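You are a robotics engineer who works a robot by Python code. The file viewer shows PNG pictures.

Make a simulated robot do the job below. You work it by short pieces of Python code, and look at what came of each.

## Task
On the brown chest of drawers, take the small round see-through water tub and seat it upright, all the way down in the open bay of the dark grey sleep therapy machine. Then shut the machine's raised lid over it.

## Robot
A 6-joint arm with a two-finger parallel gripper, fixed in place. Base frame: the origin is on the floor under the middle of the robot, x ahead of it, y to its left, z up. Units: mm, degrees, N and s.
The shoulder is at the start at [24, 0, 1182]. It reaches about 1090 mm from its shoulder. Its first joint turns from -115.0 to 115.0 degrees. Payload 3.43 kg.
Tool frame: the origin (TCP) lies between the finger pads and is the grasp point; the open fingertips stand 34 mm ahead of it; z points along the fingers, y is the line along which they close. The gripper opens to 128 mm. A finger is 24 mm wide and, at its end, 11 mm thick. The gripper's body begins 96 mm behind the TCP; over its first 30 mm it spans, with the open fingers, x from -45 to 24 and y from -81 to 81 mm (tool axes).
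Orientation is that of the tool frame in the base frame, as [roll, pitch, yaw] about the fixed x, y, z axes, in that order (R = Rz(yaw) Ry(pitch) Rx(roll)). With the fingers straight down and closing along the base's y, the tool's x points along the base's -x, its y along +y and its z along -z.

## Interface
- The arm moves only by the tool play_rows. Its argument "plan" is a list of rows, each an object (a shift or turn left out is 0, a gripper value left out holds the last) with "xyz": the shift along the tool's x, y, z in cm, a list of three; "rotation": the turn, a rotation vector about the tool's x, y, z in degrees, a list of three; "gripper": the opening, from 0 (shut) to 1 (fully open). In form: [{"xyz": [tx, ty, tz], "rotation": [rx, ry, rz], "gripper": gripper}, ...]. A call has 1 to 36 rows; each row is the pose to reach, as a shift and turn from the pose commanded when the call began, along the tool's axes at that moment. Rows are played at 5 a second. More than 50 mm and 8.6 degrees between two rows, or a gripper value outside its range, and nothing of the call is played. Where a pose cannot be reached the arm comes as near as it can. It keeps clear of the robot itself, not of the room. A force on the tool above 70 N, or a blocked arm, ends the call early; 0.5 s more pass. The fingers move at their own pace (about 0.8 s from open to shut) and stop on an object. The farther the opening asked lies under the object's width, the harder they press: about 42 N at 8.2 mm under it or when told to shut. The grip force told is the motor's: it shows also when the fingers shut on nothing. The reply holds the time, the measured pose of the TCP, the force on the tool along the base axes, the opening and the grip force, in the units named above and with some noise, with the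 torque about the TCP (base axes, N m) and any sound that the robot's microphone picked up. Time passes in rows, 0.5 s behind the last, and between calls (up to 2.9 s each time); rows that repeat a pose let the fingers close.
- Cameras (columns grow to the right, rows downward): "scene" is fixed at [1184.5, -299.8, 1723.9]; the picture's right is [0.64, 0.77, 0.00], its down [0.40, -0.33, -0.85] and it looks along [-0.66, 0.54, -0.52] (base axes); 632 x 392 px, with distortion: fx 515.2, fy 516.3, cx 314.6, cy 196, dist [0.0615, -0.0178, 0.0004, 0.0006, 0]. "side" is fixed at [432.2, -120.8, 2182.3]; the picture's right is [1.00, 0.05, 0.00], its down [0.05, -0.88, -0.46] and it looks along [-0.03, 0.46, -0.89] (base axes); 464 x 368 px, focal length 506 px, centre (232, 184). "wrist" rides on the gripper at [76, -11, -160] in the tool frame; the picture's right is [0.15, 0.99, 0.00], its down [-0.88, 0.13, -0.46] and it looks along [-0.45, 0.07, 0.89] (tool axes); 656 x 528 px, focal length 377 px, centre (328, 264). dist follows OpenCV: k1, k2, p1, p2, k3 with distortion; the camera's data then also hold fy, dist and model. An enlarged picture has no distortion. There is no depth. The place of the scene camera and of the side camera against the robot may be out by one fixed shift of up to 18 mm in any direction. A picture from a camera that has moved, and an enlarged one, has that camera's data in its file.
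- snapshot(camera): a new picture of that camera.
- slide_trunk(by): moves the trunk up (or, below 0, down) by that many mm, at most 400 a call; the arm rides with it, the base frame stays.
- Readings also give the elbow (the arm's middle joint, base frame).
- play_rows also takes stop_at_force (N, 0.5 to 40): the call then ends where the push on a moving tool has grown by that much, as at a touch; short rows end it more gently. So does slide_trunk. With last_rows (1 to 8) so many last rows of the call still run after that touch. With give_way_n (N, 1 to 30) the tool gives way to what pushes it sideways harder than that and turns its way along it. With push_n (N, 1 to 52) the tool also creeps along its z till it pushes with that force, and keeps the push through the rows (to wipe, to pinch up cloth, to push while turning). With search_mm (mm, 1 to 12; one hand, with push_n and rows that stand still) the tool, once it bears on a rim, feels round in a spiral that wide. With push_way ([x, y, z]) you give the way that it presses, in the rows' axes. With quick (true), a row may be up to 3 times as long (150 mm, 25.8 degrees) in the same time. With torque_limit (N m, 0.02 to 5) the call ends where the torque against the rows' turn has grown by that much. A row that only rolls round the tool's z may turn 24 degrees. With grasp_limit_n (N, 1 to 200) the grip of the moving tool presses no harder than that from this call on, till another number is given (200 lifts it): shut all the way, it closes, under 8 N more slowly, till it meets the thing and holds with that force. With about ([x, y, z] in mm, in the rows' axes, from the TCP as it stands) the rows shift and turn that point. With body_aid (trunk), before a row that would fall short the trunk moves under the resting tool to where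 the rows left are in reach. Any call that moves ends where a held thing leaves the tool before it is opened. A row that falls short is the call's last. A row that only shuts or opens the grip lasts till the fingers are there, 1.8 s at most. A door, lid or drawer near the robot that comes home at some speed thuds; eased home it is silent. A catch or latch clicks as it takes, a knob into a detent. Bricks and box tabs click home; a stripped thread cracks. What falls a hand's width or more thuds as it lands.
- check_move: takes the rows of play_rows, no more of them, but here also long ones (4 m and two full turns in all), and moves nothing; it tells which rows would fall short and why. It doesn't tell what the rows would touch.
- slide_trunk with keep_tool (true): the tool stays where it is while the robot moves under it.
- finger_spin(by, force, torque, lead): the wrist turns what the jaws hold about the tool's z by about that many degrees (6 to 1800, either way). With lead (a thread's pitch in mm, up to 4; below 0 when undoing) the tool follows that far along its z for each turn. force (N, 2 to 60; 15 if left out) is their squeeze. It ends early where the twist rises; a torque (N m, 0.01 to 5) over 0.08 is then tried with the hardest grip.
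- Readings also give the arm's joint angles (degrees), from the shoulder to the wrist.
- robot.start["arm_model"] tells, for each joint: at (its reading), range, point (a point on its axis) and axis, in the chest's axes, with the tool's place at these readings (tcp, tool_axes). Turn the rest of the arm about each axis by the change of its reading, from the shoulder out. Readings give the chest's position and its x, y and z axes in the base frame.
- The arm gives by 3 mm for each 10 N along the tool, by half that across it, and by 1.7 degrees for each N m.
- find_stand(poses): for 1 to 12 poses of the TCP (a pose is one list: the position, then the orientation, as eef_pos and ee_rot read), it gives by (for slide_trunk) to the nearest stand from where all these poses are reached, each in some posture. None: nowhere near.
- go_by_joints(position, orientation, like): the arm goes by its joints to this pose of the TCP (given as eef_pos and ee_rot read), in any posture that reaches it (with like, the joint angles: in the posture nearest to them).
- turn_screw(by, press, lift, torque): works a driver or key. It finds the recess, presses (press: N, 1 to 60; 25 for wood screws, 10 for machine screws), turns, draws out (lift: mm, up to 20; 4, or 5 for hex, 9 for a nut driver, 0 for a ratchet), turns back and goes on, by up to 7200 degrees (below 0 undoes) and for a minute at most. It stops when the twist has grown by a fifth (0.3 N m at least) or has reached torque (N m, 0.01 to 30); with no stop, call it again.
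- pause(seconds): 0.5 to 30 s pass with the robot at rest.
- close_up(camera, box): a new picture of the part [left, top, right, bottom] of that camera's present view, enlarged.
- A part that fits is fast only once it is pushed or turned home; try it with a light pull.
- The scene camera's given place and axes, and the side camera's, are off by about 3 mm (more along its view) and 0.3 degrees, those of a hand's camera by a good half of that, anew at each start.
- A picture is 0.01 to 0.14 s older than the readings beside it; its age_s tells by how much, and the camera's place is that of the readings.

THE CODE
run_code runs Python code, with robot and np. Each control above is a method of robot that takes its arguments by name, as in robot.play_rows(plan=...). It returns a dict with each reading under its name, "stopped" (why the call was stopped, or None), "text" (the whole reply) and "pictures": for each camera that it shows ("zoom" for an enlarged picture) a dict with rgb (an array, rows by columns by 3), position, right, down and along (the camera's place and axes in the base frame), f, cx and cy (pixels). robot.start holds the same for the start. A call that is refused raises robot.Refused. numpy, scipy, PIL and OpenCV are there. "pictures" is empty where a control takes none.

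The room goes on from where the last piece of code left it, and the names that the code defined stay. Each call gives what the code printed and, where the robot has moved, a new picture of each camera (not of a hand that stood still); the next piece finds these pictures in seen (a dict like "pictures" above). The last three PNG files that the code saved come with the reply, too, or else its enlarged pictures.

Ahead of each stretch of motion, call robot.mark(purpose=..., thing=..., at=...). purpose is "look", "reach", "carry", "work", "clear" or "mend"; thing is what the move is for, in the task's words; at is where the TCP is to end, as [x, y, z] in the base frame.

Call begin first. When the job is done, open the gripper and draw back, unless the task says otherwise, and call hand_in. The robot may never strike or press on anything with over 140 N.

Request:
begin()

```text
The code runs in /workdir/runs/start0.
time_s: 0.0
eef_pos: [479.2, 32.8, 1232.9]
ee_rot: [179.9, 0.0, -180.0]
force: [0.2, 0.0, 0.4]
moment: [-0.02, 0.01, 0.0]
gripper_width: 127.9
gripper_force: 0.0
joint angles: [-4.2, 1.4, 0.0, 110.3, 0.0, 68.4, 4.2]
elbow: [74.6, 4.0, 1603.7]
trunk travel left (down, up): [-697.0, 93.0]
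chest position: [24.5, 0.4, 1181.7]
chest axes: [[1.0, 0.0, 0.0], [0.0, 1.0, 0.0], [0.0, 0.0, 1.0]]
at 0 s; pictures: scene, wrist, side
```

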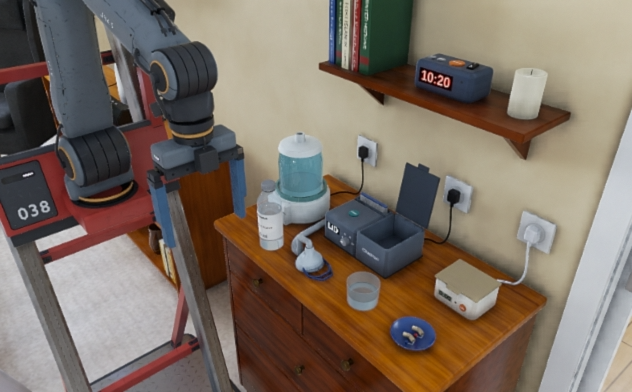

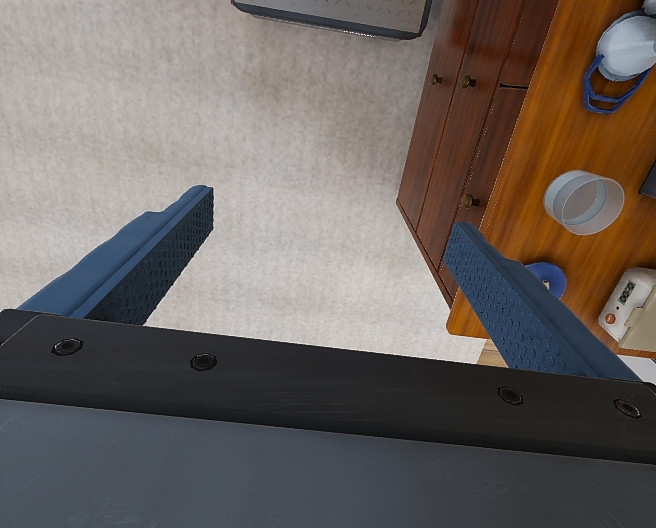

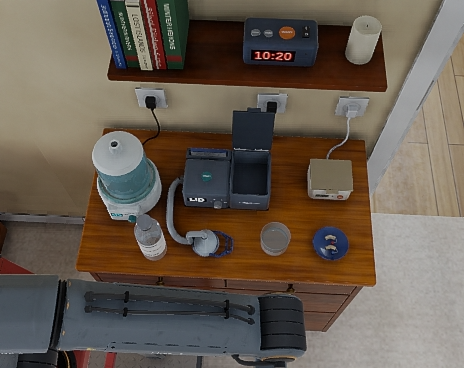

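```python
from PIL import Image
import json
print(robot.start.keys())
print(robot.start['arm_model'])
for k,v in robot.start['pictures'].items():
    print(k,{a:b for a,b in v.items() if a!='rgb'})
Z={}
def cu(cam,box,name):
    r=robot.close_up(camera=cam,box=box)
    p=r['pictures']['zoom']
    Z[name]=p
    Image.fromarray(p['rgb']).save(name+'.png')
    print(name,p['rgb'].shape,{a:b for a,b in p.items() if a!='rgb'})
    return p
cu('scene',[320,155,460,285],'sc_mach')
cu('side',[180,100,300,220],'sd_mach')
cu('side',[245,210,305,270],'sd_tub')
```

```text
dict_keys(['stopped', 'text', 'time_s', 'eef_pos', 'ee_rot', 'force', 'moment', 'gripper_width', 'gripper_force', 'joint angles', 'elbow', 'trunk travel left (down, up)', 'chest position', 'chest axes', 'pictures', 'arm_model'])
{'at': [-4.23, 1.36, 0.0, 110.28, 0.0, 68.36, 4.23], 'range': [[-112.0, 112.0], [-18.0, 155.0], [0.0, 0.0], [2.0, 147.0], [-164.0, 164.0], [-115.0, 115.0], [-172.0, 172.0]], 'point': [[0.0, 0.0, -99.9], [0.0, 0.0, 0.1], [3.0, 0.2, 126.1], [50.8, 3.7, 419.0], [190.5, 14.0, 407.6], [455.3, 33.6, 302.3], [455.3, 33.6, 232.3]], 'axis': [[0.0, 0.0, -1.0], [-0.0737, 0.9973, 0.0], [0.0, 0.0, 0.0], [-0.0737, 0.9973, 0.0], [0.927, 0.0685, -0.3687], [-0.0737, 0.9973, 0.0], [0.0001, 0.0, -1.0]], 'slides': [False, False, False, False, False, False, False], 'tcp': [455.3, 33.6, 51.3], 'tool_axes': [[-1.0, 0.0, -0.0001], [0.0, 1.0, 0.0], [0.0001, 0.0, -1.0]]}
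scene {'position': array([1184.5, -299.8, 1723.9]), 'right': array([0.6366, 0.7712, 0.    ]), 'down': array([ 0.4022, -0.3319, -0.8533]), 'along': array([-0.6581,  0.5432, -0.5214]), 'f': 515.2, 'cx': 314.6, 'cy': 196.0, 'fy': 516.3, 'dist': array([ 0.0615, -0.0178,  0.0004,  0.0006,  0.    ]), 'model': 'radial', 'age_s': 0.037}
wrist {'position': array([ 403. ,   22.6, 1392.1]), 'right': array([-0.1468,  0.9891, -0.0025]), 'down': array([0.881 , 0.1318, 0.4544]), 'along': array([ 0.4498,  0.0645, -0.8908]), 'f': 377.3, 'cx': 328.0, 'cy': 264.0, 'age_s': 0.033}
side {'position': array([ 432.2, -120.8, 2182.3]), 'right': array([0.9985, 0.0539, 0.    ]), 'down': array([ 0.0478, -0.8845, -0.464 ]), 'along': array([-0.025 ,  0.4634, -0.8858]), 'f': 505.5, 'cx': 232.0, 'cy': 184.0, 'age_s': 0.035}
sc_mach (389, 632, 3) {'position': array([1184.5, -299.8, 1723.9]), 'right': array([0.6366, 0.7712, 0.    ]), 'down': array([ 0.4022, -0.3319, -0.8533]), 'along': array([-0.6581,  0.5432, -0.5214]), 'f': 1548.6, 'cx': 90.5, 'cy': 122.9, 'age_s': 0.037}
sd_mach (368, 464, 3) {'position': array([ 432.2, -120.8, 2182.3]), 'right': array([0.9985, 0.0539, 0.    ]), 'down': array([ 0.0478, -0.8845, -0.464 ]), 'along': array([-0.025 ,  0.4634, -0.8858]), 'f': 1550.3, 'cx': 207.5, 'cy': 257.6, 'age_s': 0.035}
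sd_tub (368, 464, 3) {'position': array([ 432.2, -120.8, 2182.3]), 'right': array([0.9985, 0.0539, 0.    ]), 'down': array([ 0.0478, -0.8845, -0.464 ]), 'along': array([-0.025 ,  0.4634, -0.8858]), 'f': 3100.6, 'cx': -31.7, 'cy': -159.5, 'age_s': 0.035}
at 0 s; pictures: sc_mach.png, sd_mach.png, sd_tub.png
```

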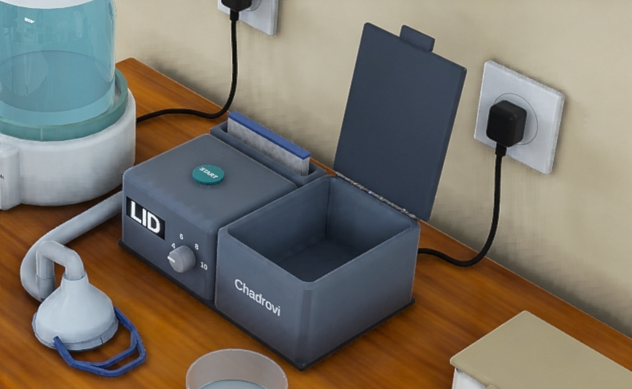

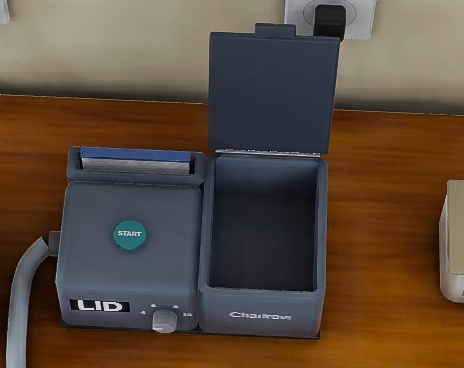

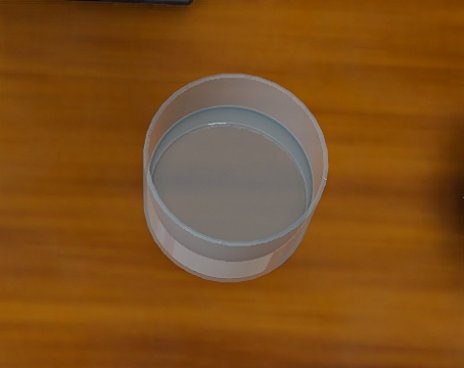

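```python
cu('scene',[330,262,400,322],'sc_tub')
cu('wrist',[525,150,645,255],'wr_tub')
cu('scene',[345,205,440,285],'sc_bay')
```

```text
sc_tub (389, 632, 3) {'position': array([1184.5, -299.8, 1723.9]), 'right': array([0.6366, 0.7712, 0.    ]), 'down': array([ 0.4022, -0.3319, -0.8533]), 'along': array([-0.6581,  0.5432, -0.5214]), 'f': 3364.8, 'cx': -12.2, 'cy': -428.7, 'age_s': 0.037}
wr_tub (528, 656, 3) {'position': array([ 403. ,   22.6, 1392.1]), 'right': array([-0.1468,  0.9891, -0.0025]), 'down': array([0.881 , 0.1318, 0.4544]), 'along': array([ 0.4498,  0.0645, -0.8908]), 'f': 1897.3, 'cx': -964.3, 'cy': 573.3, 'age_s': 0.033}
sc_bay (389, 632, 3) {'position': array([1184.5, -299.8, 1723.9]), 'right': array([0.6366, 0.7712, 0.    ]), 'down': array([ 0.4022, -0.3319, -0.8533]), 'along': array([-0.6581,  0.5432, -0.5214]), 'f': 2517.7, 'cx': -63.4, 'cy': -43.8, 'age_s': 0.037}
at 0 s; pictures: sc_tub.png, wr_tub.png, sc_bay.png
```

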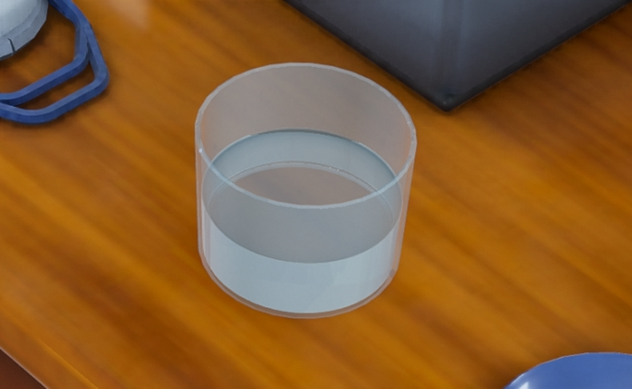

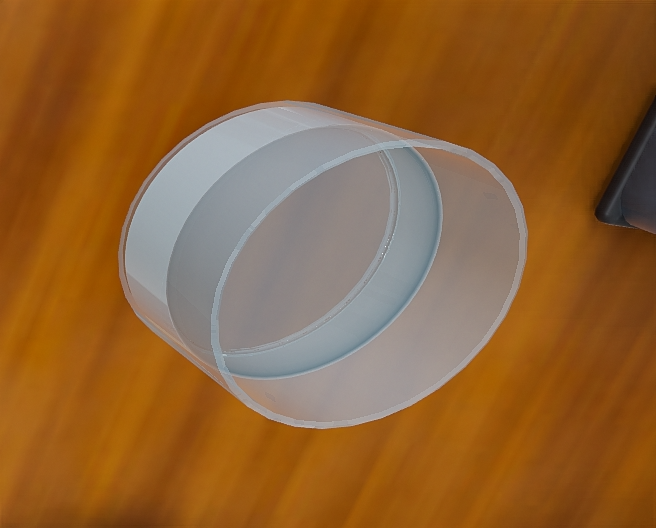

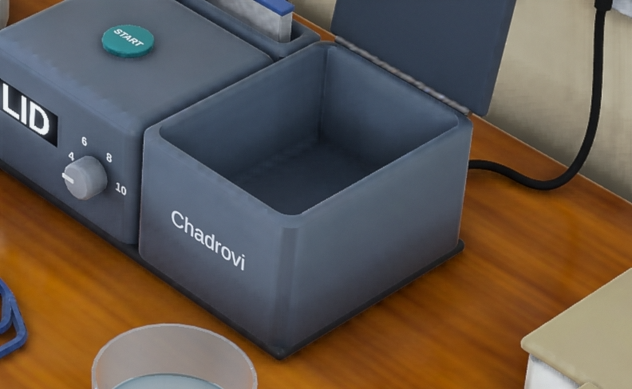

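```python
from scipy.optimize import least_squares
from scipy.spatial.transform import Rotation as Rot
import cv2
def ray(p,uv):
    d=p['along']+p['right']*(uv[0]-p['cx'])/p['f']+p['down']*(uv[1]-p['cy'])/p['f']
    return np.array(p['position'],float),d/np.linalg.norm(d)
def proj(p,X,shift=(0,0,0)):
    D=np.atleast_2d(X)-p['position']-np.array(shift)
    z=D@p['along']
    return np.c_[p['cx']+p['f']*(D@p['right'])/z,p['cy']+p['f']*(D@p['down'])/z]
def tri(obs):
    A=np.zeros((3,3));b=np.zeros(3);rs=[]
    for p,uv in obs:
        o,d=ray(p,uv);M=np.eye(3)-np.outer(d,d);A+=M;b+=M@o;rs.append((o,M))
    X=np.linalg.solve(A,b)
    return X.round(1),[round(float(np.linalg.norm(M@(X-o))),1) for o,M in rs]
def onz(p,uv,z):
    o,d=ray(p,uv);return o+d*(z-o[2])/d[2]
a,b=Z['sc_mach'],Z['sd_mach']
for n,u,v in [('lid TL',(365,22),(210,33)),('lid TR',(465,68),(339,38)),('tab TL',(403,25),(256,24)),('tab TR',(434,39),(296,25)),('hinge L',(336,174),(216,151)),('hinge R',(417,218),(320,155)),
  ('bay in FL',(226,230),(208,287)),('bay in FR',(309,283),(315,292)),('bay out FR base',(302,370),(320,339)),('start',(208,173),(130,234)),('bay in BL',(333,177),(215,156)),('bay in BR',(413,224),(319,161)),('floor BL',(326,237),(216,194))]:
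    print(n,tri([(a,u),(b,v)]))
rim={'sc_tub':[(195,131),(200,150),(215,95),(250,72),(300,63),(350,72),(395,98),(416,140),(405,172),(370,196),(315,207),(260,198),(220,176)],
'sd_tub':[(233,73),(190,83),(160,108),(144,155),(155,197),(190,232),(240,245),(285,232),(315,200),(328,163),(315,118),(280,85)],
'wr_tub':[(415,141),(470,150),(510,185),(527,240),(515,295),(480,350),(420,398),(370,420),(320,428),(270,417),(228,385),(211,325),(222,270),(255,222),(300,182),(360,150)]}
bot={'sc_tub':[(199,250),(212,280),(245,305),(298,318),(345,311),(380,291),(398,265)],
'sd_tub':[(148,222),(165,252),(195,273),(232,281),(270,273),(297,250)],
'wr_tub':[(290,100),(245,106),(200,128),(160,163),(130,208),(119,255),(125,295)]}
th=np.linspace(0,2*np.pi,721)
def circ(c,r): return np.c_[c[0]+r*np.cos(th),c[1]+r*np.sin(th),np.full_like(th,c[2])]
def cdist(p,c,r,pts,shift=(0,0,0)):
    P=proj(p,circ(c,r),shift).astype(np.float64)
    out=[]
    for q in pts:
        q=np.array(q,float);i=np.argmin(np.linalg.norm(P[:-1]-q,axis=1));t=P[i+1]-P[i];t/=np.linalg.norm(t)
        out.append(t[0]*(q-P[i])[1]-t[1]*(q-P[i])[0])
    return np.array(out)
def res(x):
    out=[]
    for k in rim:
        s=(0,0,0) if k=='wr_tub' else (x[5:8] + (x[8:11] if k=='sc_tub' else -x[8:11]))
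        out+=list(cdist(Z[k],x[:3],x[3],rim[k],s))+list(cdist(Z[k],[x[0],x[1],x[2]-x[4]],x[3],bot[k],s))
    return np.r_[out,x[5:8]/10,x[8:11]/4]
s=least_squares(res,[520,400,900,38,55,0,0,0,0,0,0]);print(s.x.round(1),np.abs(s.fun).max())
```

```text
lid TL (array([ 390.6,  676.6, 1077. ]), [1.4, 1.4])
lid TR (array([ 502.9,  676.7, 1078.2]), [1.1, 1.1])
tab TL (array([ 430.3,  679.8, 1088.9]), [1.2, 1.2])
tab TR (array([ 464.8,  680.3, 1089.2]), [1.3, 1.3])
hinge L (array([398.3, 647.7, 929.5]), [1.0, 1.0])
hinge R (array([496.4, 646.5, 932.9]), [1.0, 1.0])
bay in FL (array([398.8, 504.1, 930.3]), [0.2, 0.2])
bay in FR (array([496. , 506.8, 927. ]), [0.7, 0.7])
bay out FR base (array([505.6, 498.1, 843.3]), [0.3, 0.3])
start (array([324.4, 552.8, 932.6]), [0.7, 0.7])
bay in BL (array([397.7, 643.9, 927.2]), [0.6, 0.6])
bay in BR (array([495.8, 642.8, 927.8]), [1.2, 1.2])
floor BL (array([399.1, 640.8, 860.7]), [0.7, 0.7])
[ 5.135e+02  4.027e+02  8.981e+02  4.040e+01  5.140e+01 -9.500e+00
  2.400e+00  3.900e+00  5.000e-01  1.000e+00 -1.100e+00] 4.50692117610852
at 0 s; pictures: none, as the robot has not moved
```

```python
cu('scene',[305,20,585,170],'sc_shelf')
cu('side',[95,0,400,130],'sd_shelf')
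cu('scene',[100,20,290,260],'sc_hand')
```

```text
sc_shelf (389, 632, 3) {'position': array([1184.5, -299.8, 1723.9]), 'right': array([0.6366, 0.7712, 0.    ]), 'down': array([ 0.4022, -0.3319, -0.8533]), 'along': array([-0.6581,  0.5432, -0.5214]), 'f': 1181.2, 'cx': 21.9, 'cy': 423.9, 'age_s': 0.037}
sd_shelf (368, 464, 3) {'position': array([ 432.2, -120.8, 2182.3]), 'right': array([0.9985, 0.0539, 0.    ]), 'down': array([ 0.0478, -0.8845, -0.464 ]), 'along': array([-0.025 ,  0.4634, -0.8858]), 'f': 769.1, 'cx': 208.4, 'cy': 279.9, 'age_s': 0.035}
sc_hand (389, 632, 3) {'position': array([1184.5, -299.8, 1723.9]), 'right': array([0.6366, 0.7712, 0.    ]), 'down': array([ 0.4022, -0.3319, -0.8533]), 'along': array([-0.6581,  0.5432, -0.5214]), 'f': 842.0, 'cx': 509.6, 'cy': 285.1, 'age_s': 0.037}
at 0 s; pictures: sc_shelf.png, sd_shelf.png, sc_hand.png
```

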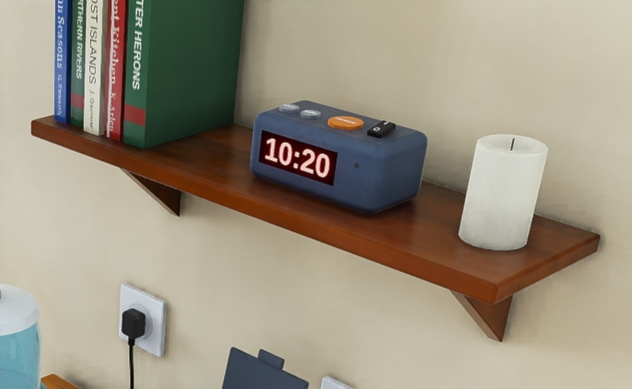

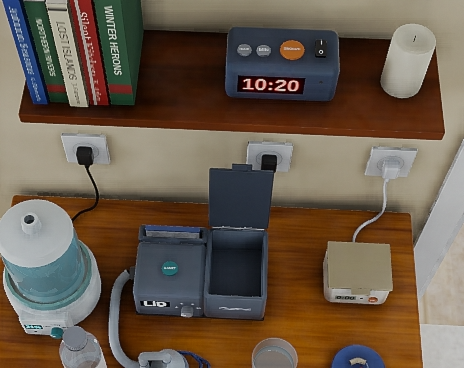

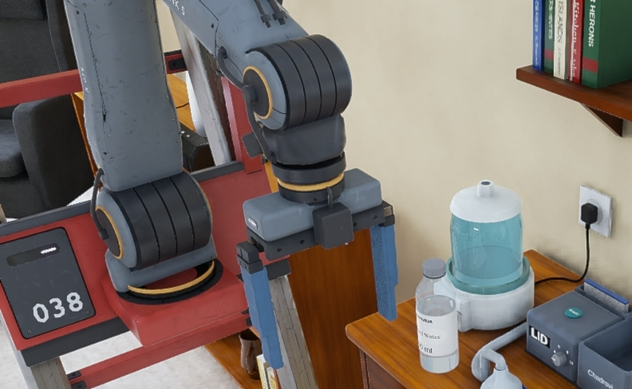

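```python
a,b=Z['sc_shelf'],Z['sd_shelf']
for n,u,v in [('shelf FL top',(31,121),(18,115)),('shelf FR top',(497,285),(445,131)),('shelf FR bot',(494,304),(441,138)),('shelf BR top',(600,236),(436,41)),('shelf FL bot',(32,135),(23,122))]:
    print(n,tri([(a,u),(b,v)]))
a,b=Z['sc_mach'],Z['sd_mach']
for n,u,v in [('socket BR',(549,174),(372,40)),('plug top FR',(521,116),(345,9)),('plug top FL',(491,105),(316,8))]:
    print(n,tri([(a,u),(b,v)]))
cu('scene',[135,125,260,255],'sc_fing')
cu('scene',[385,155,480,235],'sc_lid')
cu('side',[220,140,285,215],'sd_bay')
```

```text
shelf FL top (array([ 113.5,  599.4, 1295.7]), [0.9, 0.9])
shelf FR top (array([ 733.3,  598.5, 1301.3]), [1.4, 1.4])
shelf FR bot (array([ 733. ,  601. , 1282.4]), [1.1, 1.1])
shelf BR top (array([ 734.1,  772.3, 1301.2]), [2.3, 2.3])
shelf FL bot (array([ 117.2,  598.7, 1280. ]), [1.6, 1.6])
socket BR (array([543.5, 768.6, 952. ]), [0.0, 0.0])
plug top FR (array([ 511.7,  762.3, 1002.9]), [3.2, 3.2])
plug top FL (array([ 483.4,  758.6, 1004.2]), [5.5, 5.5])
sc_fing (389, 632, 3) {'position': array([1184.5, -299.8, 1723.9]), 'right': array([0.6366, 0.7712, 0.    ]), 'down': array([ 0.4022, -0.3319, -0.8533]), 'along': array([-0.6581,  0.5432, -0.5214]), 'f': 1549.5, 'cx': 666.2, 'cy': 212.6, 'age_s': 0.037}
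sc_lid (389, 632, 3) {'position': array([1184.5, -299.8, 1723.9]), 'right': array([0.6366, 0.7712, 0.    ]), 'down': array([ 0.4022, -0.3319, -0.8533]), 'along': array([-0.6581,  0.5432, -0.5214]), 'f': 2517.7, 'cx': -257.3, 'cy': 199.5, 'age_s': 0.037}
sd_bay (368, 464, 3) {'position': array([ 432.2, -120.8, 2182.3]), 'right': array([0.9985, 0.0539, 0.    ]), 'down': array([ 0.0478, -0.8845, -0.464 ]), 'along': array([-0.025 ,  0.4634, -0.8858]), 'f': 2480.5, 'cx': 131.4, 'cy': 215.9, 'age_s': 0.035}
at 0 s; pictures: sc_fing.png, sc_lid.png, sd_bay.png
```

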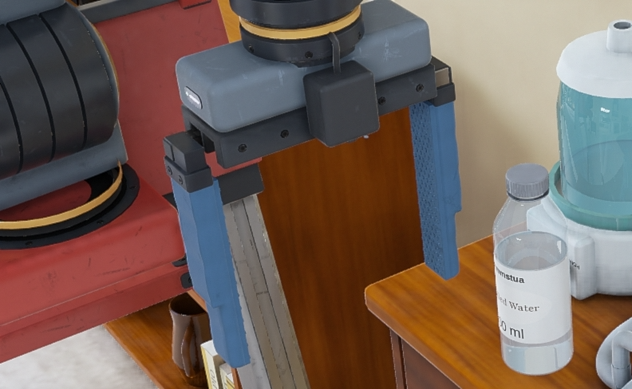

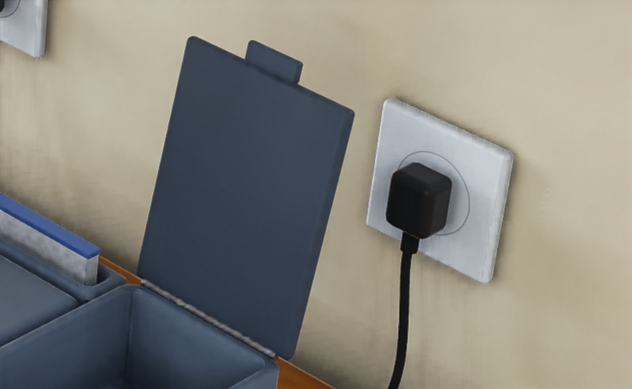

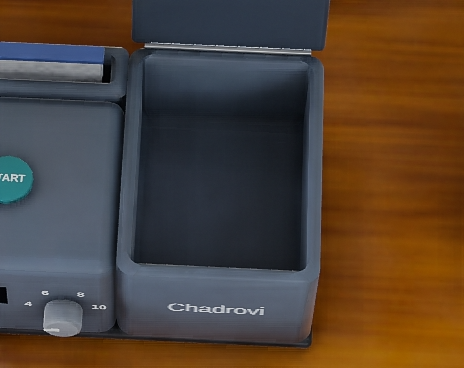

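```python
AM=robot.start['arm_model']
def T_of(r):
    return np.array(r['eef_pos'],float),Rot.from_euler('xyz',r['ee_rot'],degrees=True).as_matrix()
p0,R0=T_of(robot.start)
def box_edges(lo,hi):
    import itertools
    V=np.array(list(itertools.product(*zip(lo,hi))),float)
    return [(V[i],V[j]) for i in range(8) for j in range(i+1,8) if (V[i]!=V[j]).sum()==1]
def draw(p,lines,name,shift=(0,0,0),sc=2):
    im=cv2.resize(p['rgb'].copy(),None,fx=sc,fy=sc,interpolation=cv2.INTER_CUBIC)
    for L,col in lines:
        P=proj(p,np.array(L),shift)*sc
        cv2.polylines(im,[(P*16).astype(np.int32)],False,col,1,cv2.LINE_AA,4)
    Image.fromarray(im).save(name)
cu('scene',[135,30,260,150],'sc_wrist')
cu('side',[230,280,330,368],'sd_wrist')
L=[]
for lo,hi in [((-12,64,-96),(12,75,34)),((-12,-75,-96),(12,-64,34)),((-24,-81,-126),(24,81,-96))]:
    for e in box_edges(lo,hi): L.append((np.array(e)@R0.T+p0,(255,255,0)))
w=np.array(AM['point'][5])+robot.start['chest position'];ax=np.array(AM['axis'][5]);e1=np.cross(ax,[0,0,1]);e2=np.array([0,0,1.])
for sgn in (-1,1):
    L.append((w+sgn*38*ax+43*(np.outer(np.cos(th),e1)+np.outer(np.sin(th),e2)),(0,255,0)))
sh=(-9.5,2.4,3.9)
draw(Z['sc_fing'],L,'o1.png',sh);draw(Z['sc_wrist'],L,'o2.png',sh);draw(Z['sd_wrist'],L,'o3.png',sh)
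```

```text
sc_wrist (389, 632, 3) {'position': array([1184.5, -299.8, 1723.9]), 'right': array([0.6366, 0.7712, 0.    ]), 'down': array([ 0.4022, -0.3319, -0.8533]), 'along': array([-0.6581,  0.5432, -0.5214]), 'f': 1685.8, 'cx': 696.5, 'cy': 538.6, 'age_s': 0.037}
sd_wrist (368, 464, 3) {'position': array([ 432.2, -120.8, 2182.3]), 'right': array([0.9985, 0.0539, 0.    ]), 'down': array([ 0.0478, -0.8845, -0.464 ]), 'along': array([-0.025 ,  0.4634, -0.8858]), 'f': 2114.1, 'cx': 31.3, 'cy': -401.5, 'age_s': 0.035}
at 0 s; pictures: o1.png, o2.png, o3.png
```

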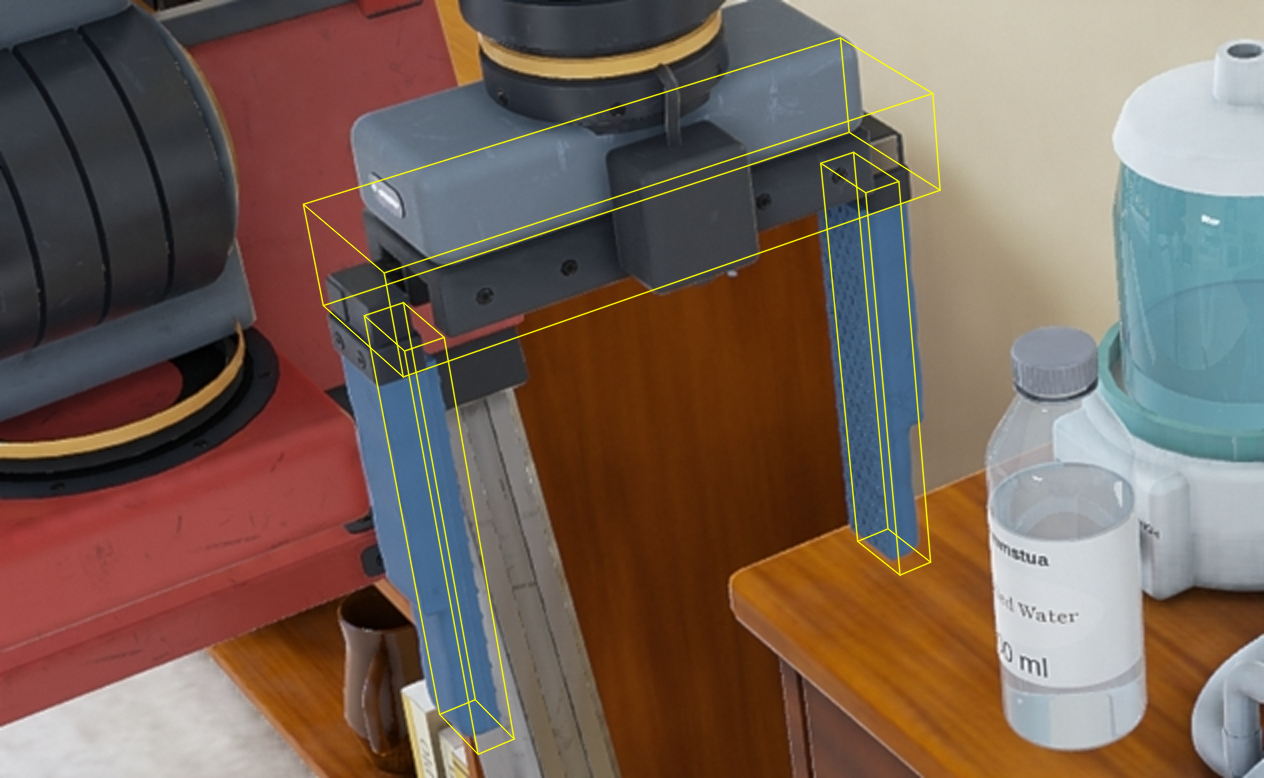

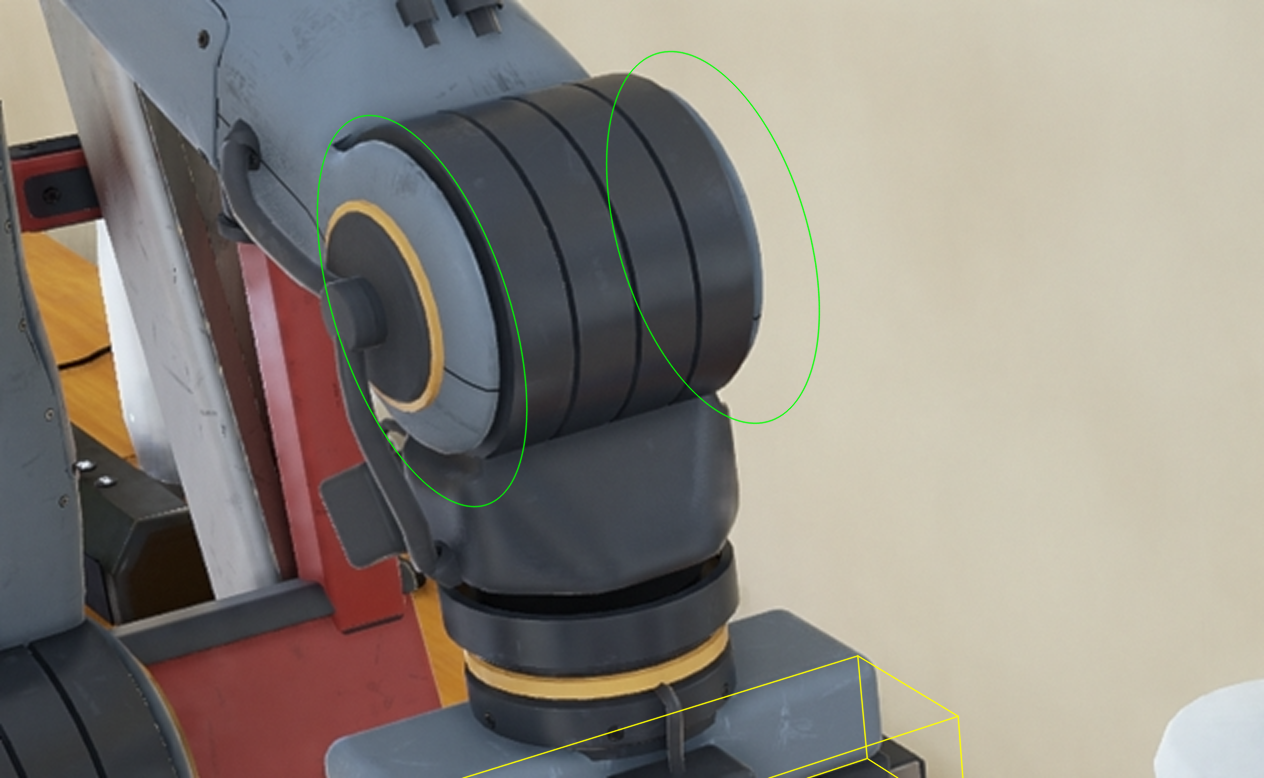

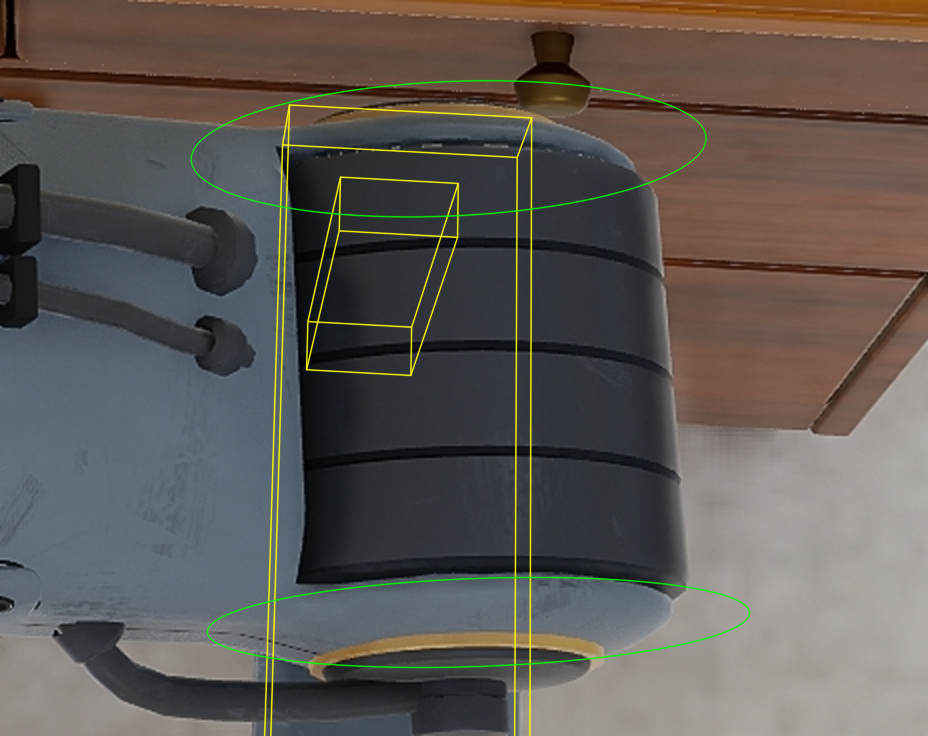

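```python
AT=np.array(AM['at']);PT=np.array(AM['point']);AX=np.array(AM['axis'],float)
def fk(q,chest):
    R=np.eye(3);t=np.zeros(3);pts=[];axs=[]
    for i in range(7):
        pts.append(R@PT[i]+t+chest);axs.append(R@AX[i])
        if i==2: continue
        Ri=Rot.from_rotvec(AX[i]/np.linalg.norm(AX[i])*np.radians(q[i]-AT[i])).as_matrix()
        t=t+R@(PT[i]-Ri@PT[i]);R=R@Ri
    return R@np.array(AM['tcp'])+t+chest,R@np.array(AM['tool_axes']).T,np.array(pts),np.array(axs)
CH=np.array(robot.start['chest position'])
def ik(p,R,q0=AT,chest=CH):
    def f(q):
        P,RR,_,_=fk(q,chest);return np.r_[P-p,300*Rot.from_matrix(RR@R.T).as_rotvec(),1e-3*(q-q0)]
    s=least_squares(f,q0);return s.x,np.abs(s.fun[:6]).max()
def cyl(c0,c1,r,n=6):
    a=(c1-c0)/np.linalg.norm(c1-c0);e1=np.cross(a,[0.3,0.5,0.81]);e1/=np.linalg.norm(e1);e2=np.cross(a,e1)
    t=np.linspace(0,2*np.pi,36)
    return np.vstack([c0+(c1-c0)*s+r*(np.outer(np.cos(t),e1)+np.outer(np.sin(t),e2)) for s in np.linspace(0,1,n)])
def boxpts(lo,hi): return np.vstack([np.linspace(a,b,25) for a,b in box_edges(lo,hi)])
def dbox(P,lo,hi):
    d=np.maximum(np.array(lo)-P,P-np.array(hi));return (np.linalg.norm(np.maximum(d,0),axis=1)+np.minimum(d.max(1),0)).min()
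def armpts(p,R,w,q0=AT,chest=CH):
    q,e=ik(p,R,q0,chest);_,_,pts,axs=fk(q,chest)
    W=pts[5]
    out={'wrist':cyl(W-38*axs[5],W+38*axs[5],40),'fore':cyl(W,W-300*axs[4],48,16)}
    out['body']=np.vstack([boxpts((-26,-70,-150),(26,70,-96)),boxpts((-46,-20,-150),(-24,20,-105)),boxpts((50,-35,-190),(100,25,-145))])@R.T+p
    h=w/2
    out['fing']=np.vstack([boxpts((-12,h,-12),(12,h+11,34)),boxpts((-13,h,-120),(13,h+17,-12)),boxpts((-12,-h-11,-12),(12,-h,34)),boxpts((-13,-h-17,-120),(13,-h,-12))])@R.T+p
    return out,q,e
SHELF=((105,598,1280),(735,780,1600))
RD=np.diag([-1.,1,-1])
def Rg(tilt,yaw=0,lean=0): return Rot.from_euler('x',lean,degrees=True).as_matrix()@Rot.from_euler('z',yaw,degrees=True).as_matrix()@Rot.from_euler('y',tilt,degrees=True).as_matrix()@RD
for yaw in (0,10,20):
  for tilt in (0,-10,-15,-20,-25):
    R=Rg(tilt,yaw)
    tip=np.array([442,560,945+8+12*abs(np.sin(np.radians(tilt)))]);p=tip-34*R[:,2]
    o,q,e=armpts(p,R,80,np.array([-53,30,0,60,0,70,50.]))
    print(yaw,tilt,p.round(0),q.round(0),round(e,2),{k:round(dbox(v,*SHELF),1) for k,v in o.items()})
```

```text
0 0 [442. 560. 987.] [-53.  46.   0.  79.   0.  55.  53.] 0.0 {'wrist': np.float64(5.9), 'fore': np.float64(8.8), 'body': np.float64(103.8), 'fing': np.float64(173.0)}
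0 -10 [436. 560. 989.] [-57.  43.  -0.  86. -11.  47.  64.] 0.0 {'wrist': np.float64(14.7), 'fore': np.float64(10.4), 'body': np.float64(113.7), 'fing': np.float64(171.0)}
0 -15 [433. 560. 989.] [-58.  41.  -0.  89. -19.  44.  71.] 0.0 {'wrist': np.float64(21.8), 'fore': np.float64(14.6), 'body': np.float64(121.2), 'fing': np.float64(171.8)}
0 -20 [430. 560. 989.] [-60.  41.  -0.  91. -27.  41.  80.] 0.0 {'wrist': np.float64(21.9), 'fore': np.float64(18.3), 'body': np.float64(130.2), 'fing': np.float64(173.7)}
0 -25 [428. 560. 989.] [-62.  40.  -0.  94. -36.  40.  89.] 0.0 {'wrist': np.float64(23.6), 'fore': np.float64(23.2), 'body': np.float64(136.9), 'fing': np.float64(176.9)}
10 0 [442. 560. 987.] [-53.  46.  -0.  79.   0.  55.  43.] 0.0 {'wrist': np.float64(5.9), 'fore': np.float64(8.8), 'body': np.float64(105.3), 'fing': np.float64(173.0)}
10 -10 [436. 559. 989.] [-56.  42.   0.  87. -10.  45.  53.] 0.0 {'wrist': np.float64(18.2), 'fore': np.float64(16.6), 'body': np.float64(116.6), 'fing': np.float64(171.0)}
10 -15 [433. 558. 989.] [-58.  40.   0.  91. -17.  40.  60.] 0.0 {'wrist': np.float64(28.6), 'fore': np.float64(22.5), 'body': np.float64(124.6), 'fing': np.float64(171.8)}
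10 -20 [431. 558. 989.] [-59.  39.   0.  94. -26.  36.  69.] 0.0 {'wrist': np.float64(35.9), 'fore': np.float64(29.9), 'body': np.float64(134.1), 'fing': np.float64(173.7)}
10 -25 [428. 558. 989.] [-61.  38.  -0.  97. -36.  34.  80.] 0.0 {'wrist': np.float64(38.0), 'fore': np.float64(39.1), 'body': np.float64(137.9), 'fing': np.float64(176.9)}
20 0 [442. 560. 987.] [-53.  46.  -0.  79.   0.  55.  33.] 0.0 {'wrist': np.float64(5.9), 'fore': np.float64(8.8), 'body': np.float64(107.7), 'fing': np.float64(173.0)}
20 -10 [436. 558. 989.] [-56.  41.   0.  88.  -9.  43.  42.] 0.0 {'wrist': np.float64(21.9), 'fore': np.float64(23.0), 'body': np.float64(121.5), 'fing': np.float64(171.0)}
20 -15 [434. 557. 989.] [-57.  39.   0.  93. -15.  37.  48.] 0.0 {'wrist': np.float64(34.6), 'fore': np.float64(32.1), 'body': np.float64(130.8), 'fing': np.float64(171.8)}
20 -20 [431. 556. 989.] [-58.  38.  -0.  97. -24.  32.  57.] 0.0 {'wrist': np.float64(50.1), 'fore': np.float64(42.3), 'body': np.float64(136.7), 'fing': np.float64(173.7)}
20 -25 [428. 555. 989.] [-60.  37.  -0. 100. -35.  28.  69.] 0.0 {'wrist': np.float64(55.2), 'fore': np.float64(53.8), 'body': np.float64(139.3), 'fing': np.float64(176.9)}
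at 0 s; pictures: none, as the robot has not moved
```

```python
CMD={'p':p0.copy(),'R':RD.copy()}
def mj(s): return 10*s**3-15*s**4+6*s**5
def ease(s): return 0.5-0.5*np.cos(np.pi*s)
def rows_of(poses):
    rows=[]
    for P in poses:
        p,R=P[0],P[1]
        r={'xyz':[float(v) for v in CMD['R'].T@(p-CMD['p'])/10],'rotation':[float(v) for v in Rot.from_matrix(CMD['R'].T@R).as_rotvec(degrees=True)]}
        if len(P)>2 and P[2] is not None: r['gripper']=float(np.clip(P[2]/128,0,1))
        rows.append(r)
    return rows
def steps(poses):
    ps=[(CMD['p'],CMD['R'])]+[(P[0],P[1]) for P in poses]
    return max(np.linalg.norm(a[0]-b[0]) for a,b in zip(ps,ps[1:])),max(np.degrees(Rot.from_matrix(a[1].T@b[1]).magnitude()) for a,b in zip(ps,ps[1:]))
def play(poses,**kw):
    r=robot.play_rows(plan=rows_of(poses),**kw)
    print(r['text'])
    if r['stopped'] is None: CMD['p'],CMD['R']=np.array(poses[-1][0],float),poses[-1][1]
    else: CMD['p'],CMD['R']=T_of(r)
    print('cmd',CMD['p'].round(1),Rot.from_matrix(CMD['R']).as_euler('xyz',degrees=True).round(1))
    return r
def slerp(Ra,Rb,s): return Ra@Rot.from_rotvec(s*Rot.from_matrix(Ra.T@Rb).as_rotvec()).as_matrix()
def bez(ctrl,n,prof=ease):
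    from math import comb
    C=np.array(ctrl,float);k=len(C)-1;t=np.linspace(0,1,400)
    B=sum(comb(k,i)*np.outer(t**i*(1-t)**(k-i),C[i]) for i in range(k+1))
    L=np.r_[0,np.cumsum(np.linalg.norm(np.diff(B,axis=0),axis=1))];S=prof(np.arange(1,n+1)/n)
    return [(np.array([np.interp(s*L[-1],L,B[:,j]) for j in range(3)]),s) for s in S]
RG=Rg(-15,6)
pre=np.array([500,401,1050.])
path=[(p,slerp(RD,RG,s),128-14*s) for p,s in bez([p0,[490,330,1200],pre],16)]
print(steps(path));print(robot.check_move(plan=rows_of(path))['text'])
w0=robot.start['pictures']['wrist']
def wcam(p,R):
    return dict(position=p+R@R0.T@(w0['position']-p0),right=R@R0.T@w0['right'],down=R@R0.T@w0['down'],along=R@R0.T@w0['along'],f=377.3,cx=328,cy=264)
print(proj(wcam(pre,RG),np.array([[514,403,898],[393,506,930],[490,506,930],[490,644,930],[393,644,930],[497,678,1080]])).round())
```

```text
(np.float64(41.86851990667798), np.float64(1.5752686124287822))
every row is in reach
[[333. 145.]
 [566.  15.]
 [478. 169.]
 [641. 212.]
 [768.  82.]
 [861. 407.]]
at 0 s; pictures: scene, wrist, side
```

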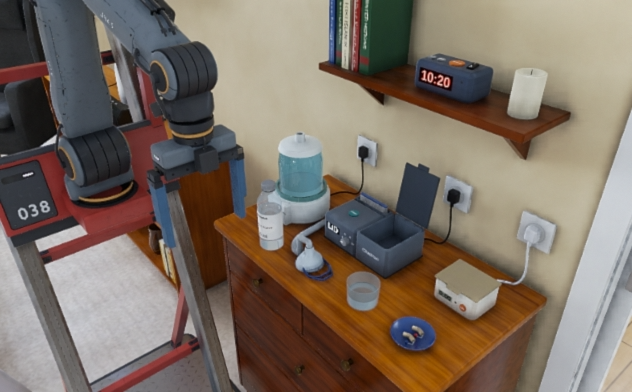

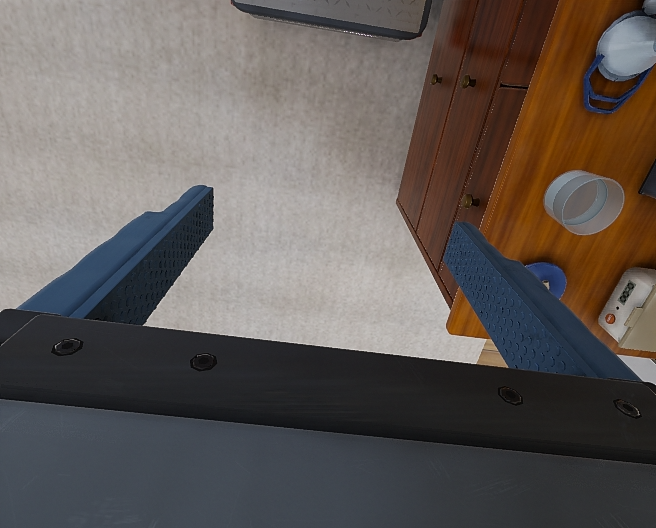

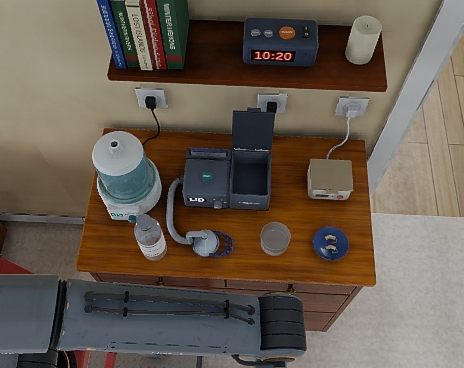

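```python
def cuq(cam,box,name):
    Z[name]=robot.close_up(camera=cam,box=box)['pictures']['zoom'];return Z[name]
cuq('side',[220,98,290,162],'sd_lid')
pre=np.array([495,401,1030.])
path=[(p,slerp(RD,RG,s),128-14*s) for p,s in bez([p0,[485,340,1190],pre],16)]
robot.mark(purpose='reach',thing='water tub',at=[507,402,890])
r=play(path)
rpre=r
```

```text
time_s: 3.6
eef_pos: [495.2, 401.5, 1028.4]
ee_rot: [-179.9, 15.1, -174.2]
force: [0.2, 0.1, 0.2]
moment: [-0.01, -0.02, -0.01]
gripper_width: 115.2
gripper_force: 0.0
joint angles: [-44.3, 28.2, 0.0, 105.5, -16.4, 35.5, 51.0]
elbow: [190.5, 162.9, 1534.1]
joints allow a turn about the tool's z of: [120.0, -220.0]
trunk travel left (down, up): [-697.0, 93.0]
chest position: [24.6, 0.6, 1181.7]
chest axes: [[1.0, 0.0, -0.0001], [0.0, 1.0, -0.0002], [0.0001, 0.0002, 1.0]]
cmd [ 495.  401. 1030.] [-180.   15. -174.]
at 4 s; pictures: scene, wrist, side, 018_zoom.png
```

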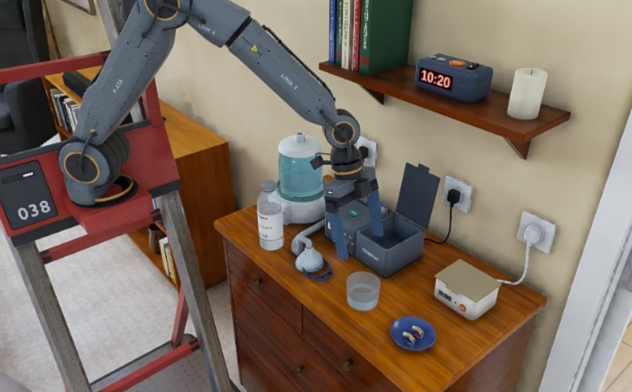

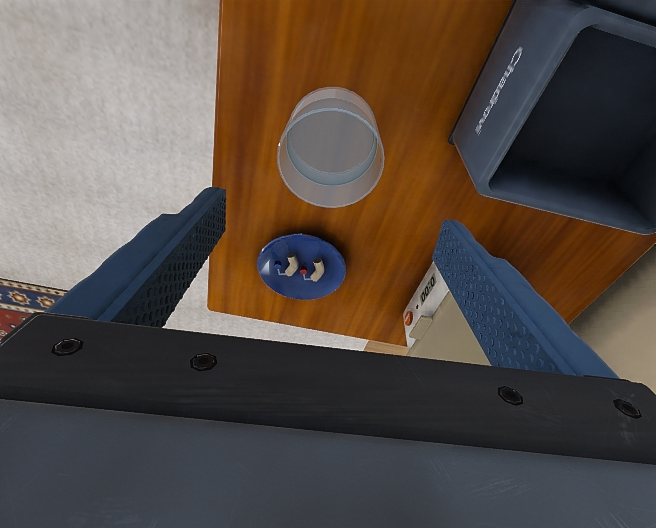

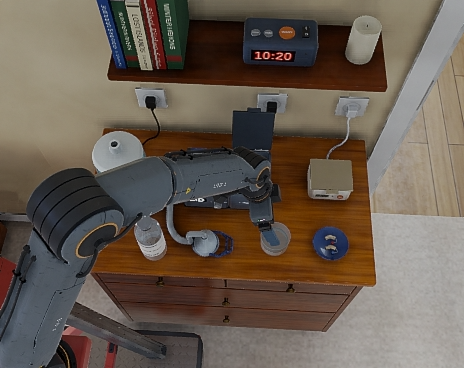

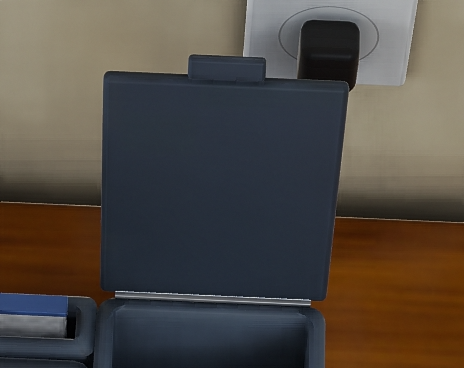

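```python
cu('wrist',[255,80,410,215],'wr_tub2')
cu('wrist',[420,0,656,245],'wr_bay2')
cu('scene',[300,100,400,270],'sc_hand2')
Z['wr_full2']=seen['wrist']
```

```text
wr_tub2 (528, 656, 3) {'position': array([ 381.6,  379.5, 1164.4]), 'right': array([-0.2402,  0.9699, -0.0411]), 'down': array([0.7152, 0.2054, 0.668 ]), 'along': array([ 0.6563,  0.131 , -0.743 ]), 'f': 1475.7, 'cx': 310.4, 'cy': 719.6, 'age_s': 0.024}
wr_bay2 (528, 656, 3) {'position': array([ 381.6,  379.5, 1164.4]), 'right': array([-0.2402,  0.9699, -0.0411]), 'down': array([0.7152, 0.2054, 0.668 ]), 'along': array([ 0.6563,  0.131 , -0.743 ]), 'f': 813.1, 'cx': -50.9, 'cy': 568.9, 'age_s': 0.024}
sc_hand2 (389, 632, 3) {'position': array([1184.5, -299.8, 1723.9]), 'right': array([0.6366, 0.7712, 0.    ]), 'down': array([ 0.4022, -0.3319, -0.8533]), 'along': array([-0.6581,  0.5432, -0.5214]), 'f': 1184.6, 'cx': 234.7, 'cy': 219.7, 'age_s': 0.028}
at 4 s; pictures: wr_tub2.png, wr_bay2.png, sc_hand2.png
```

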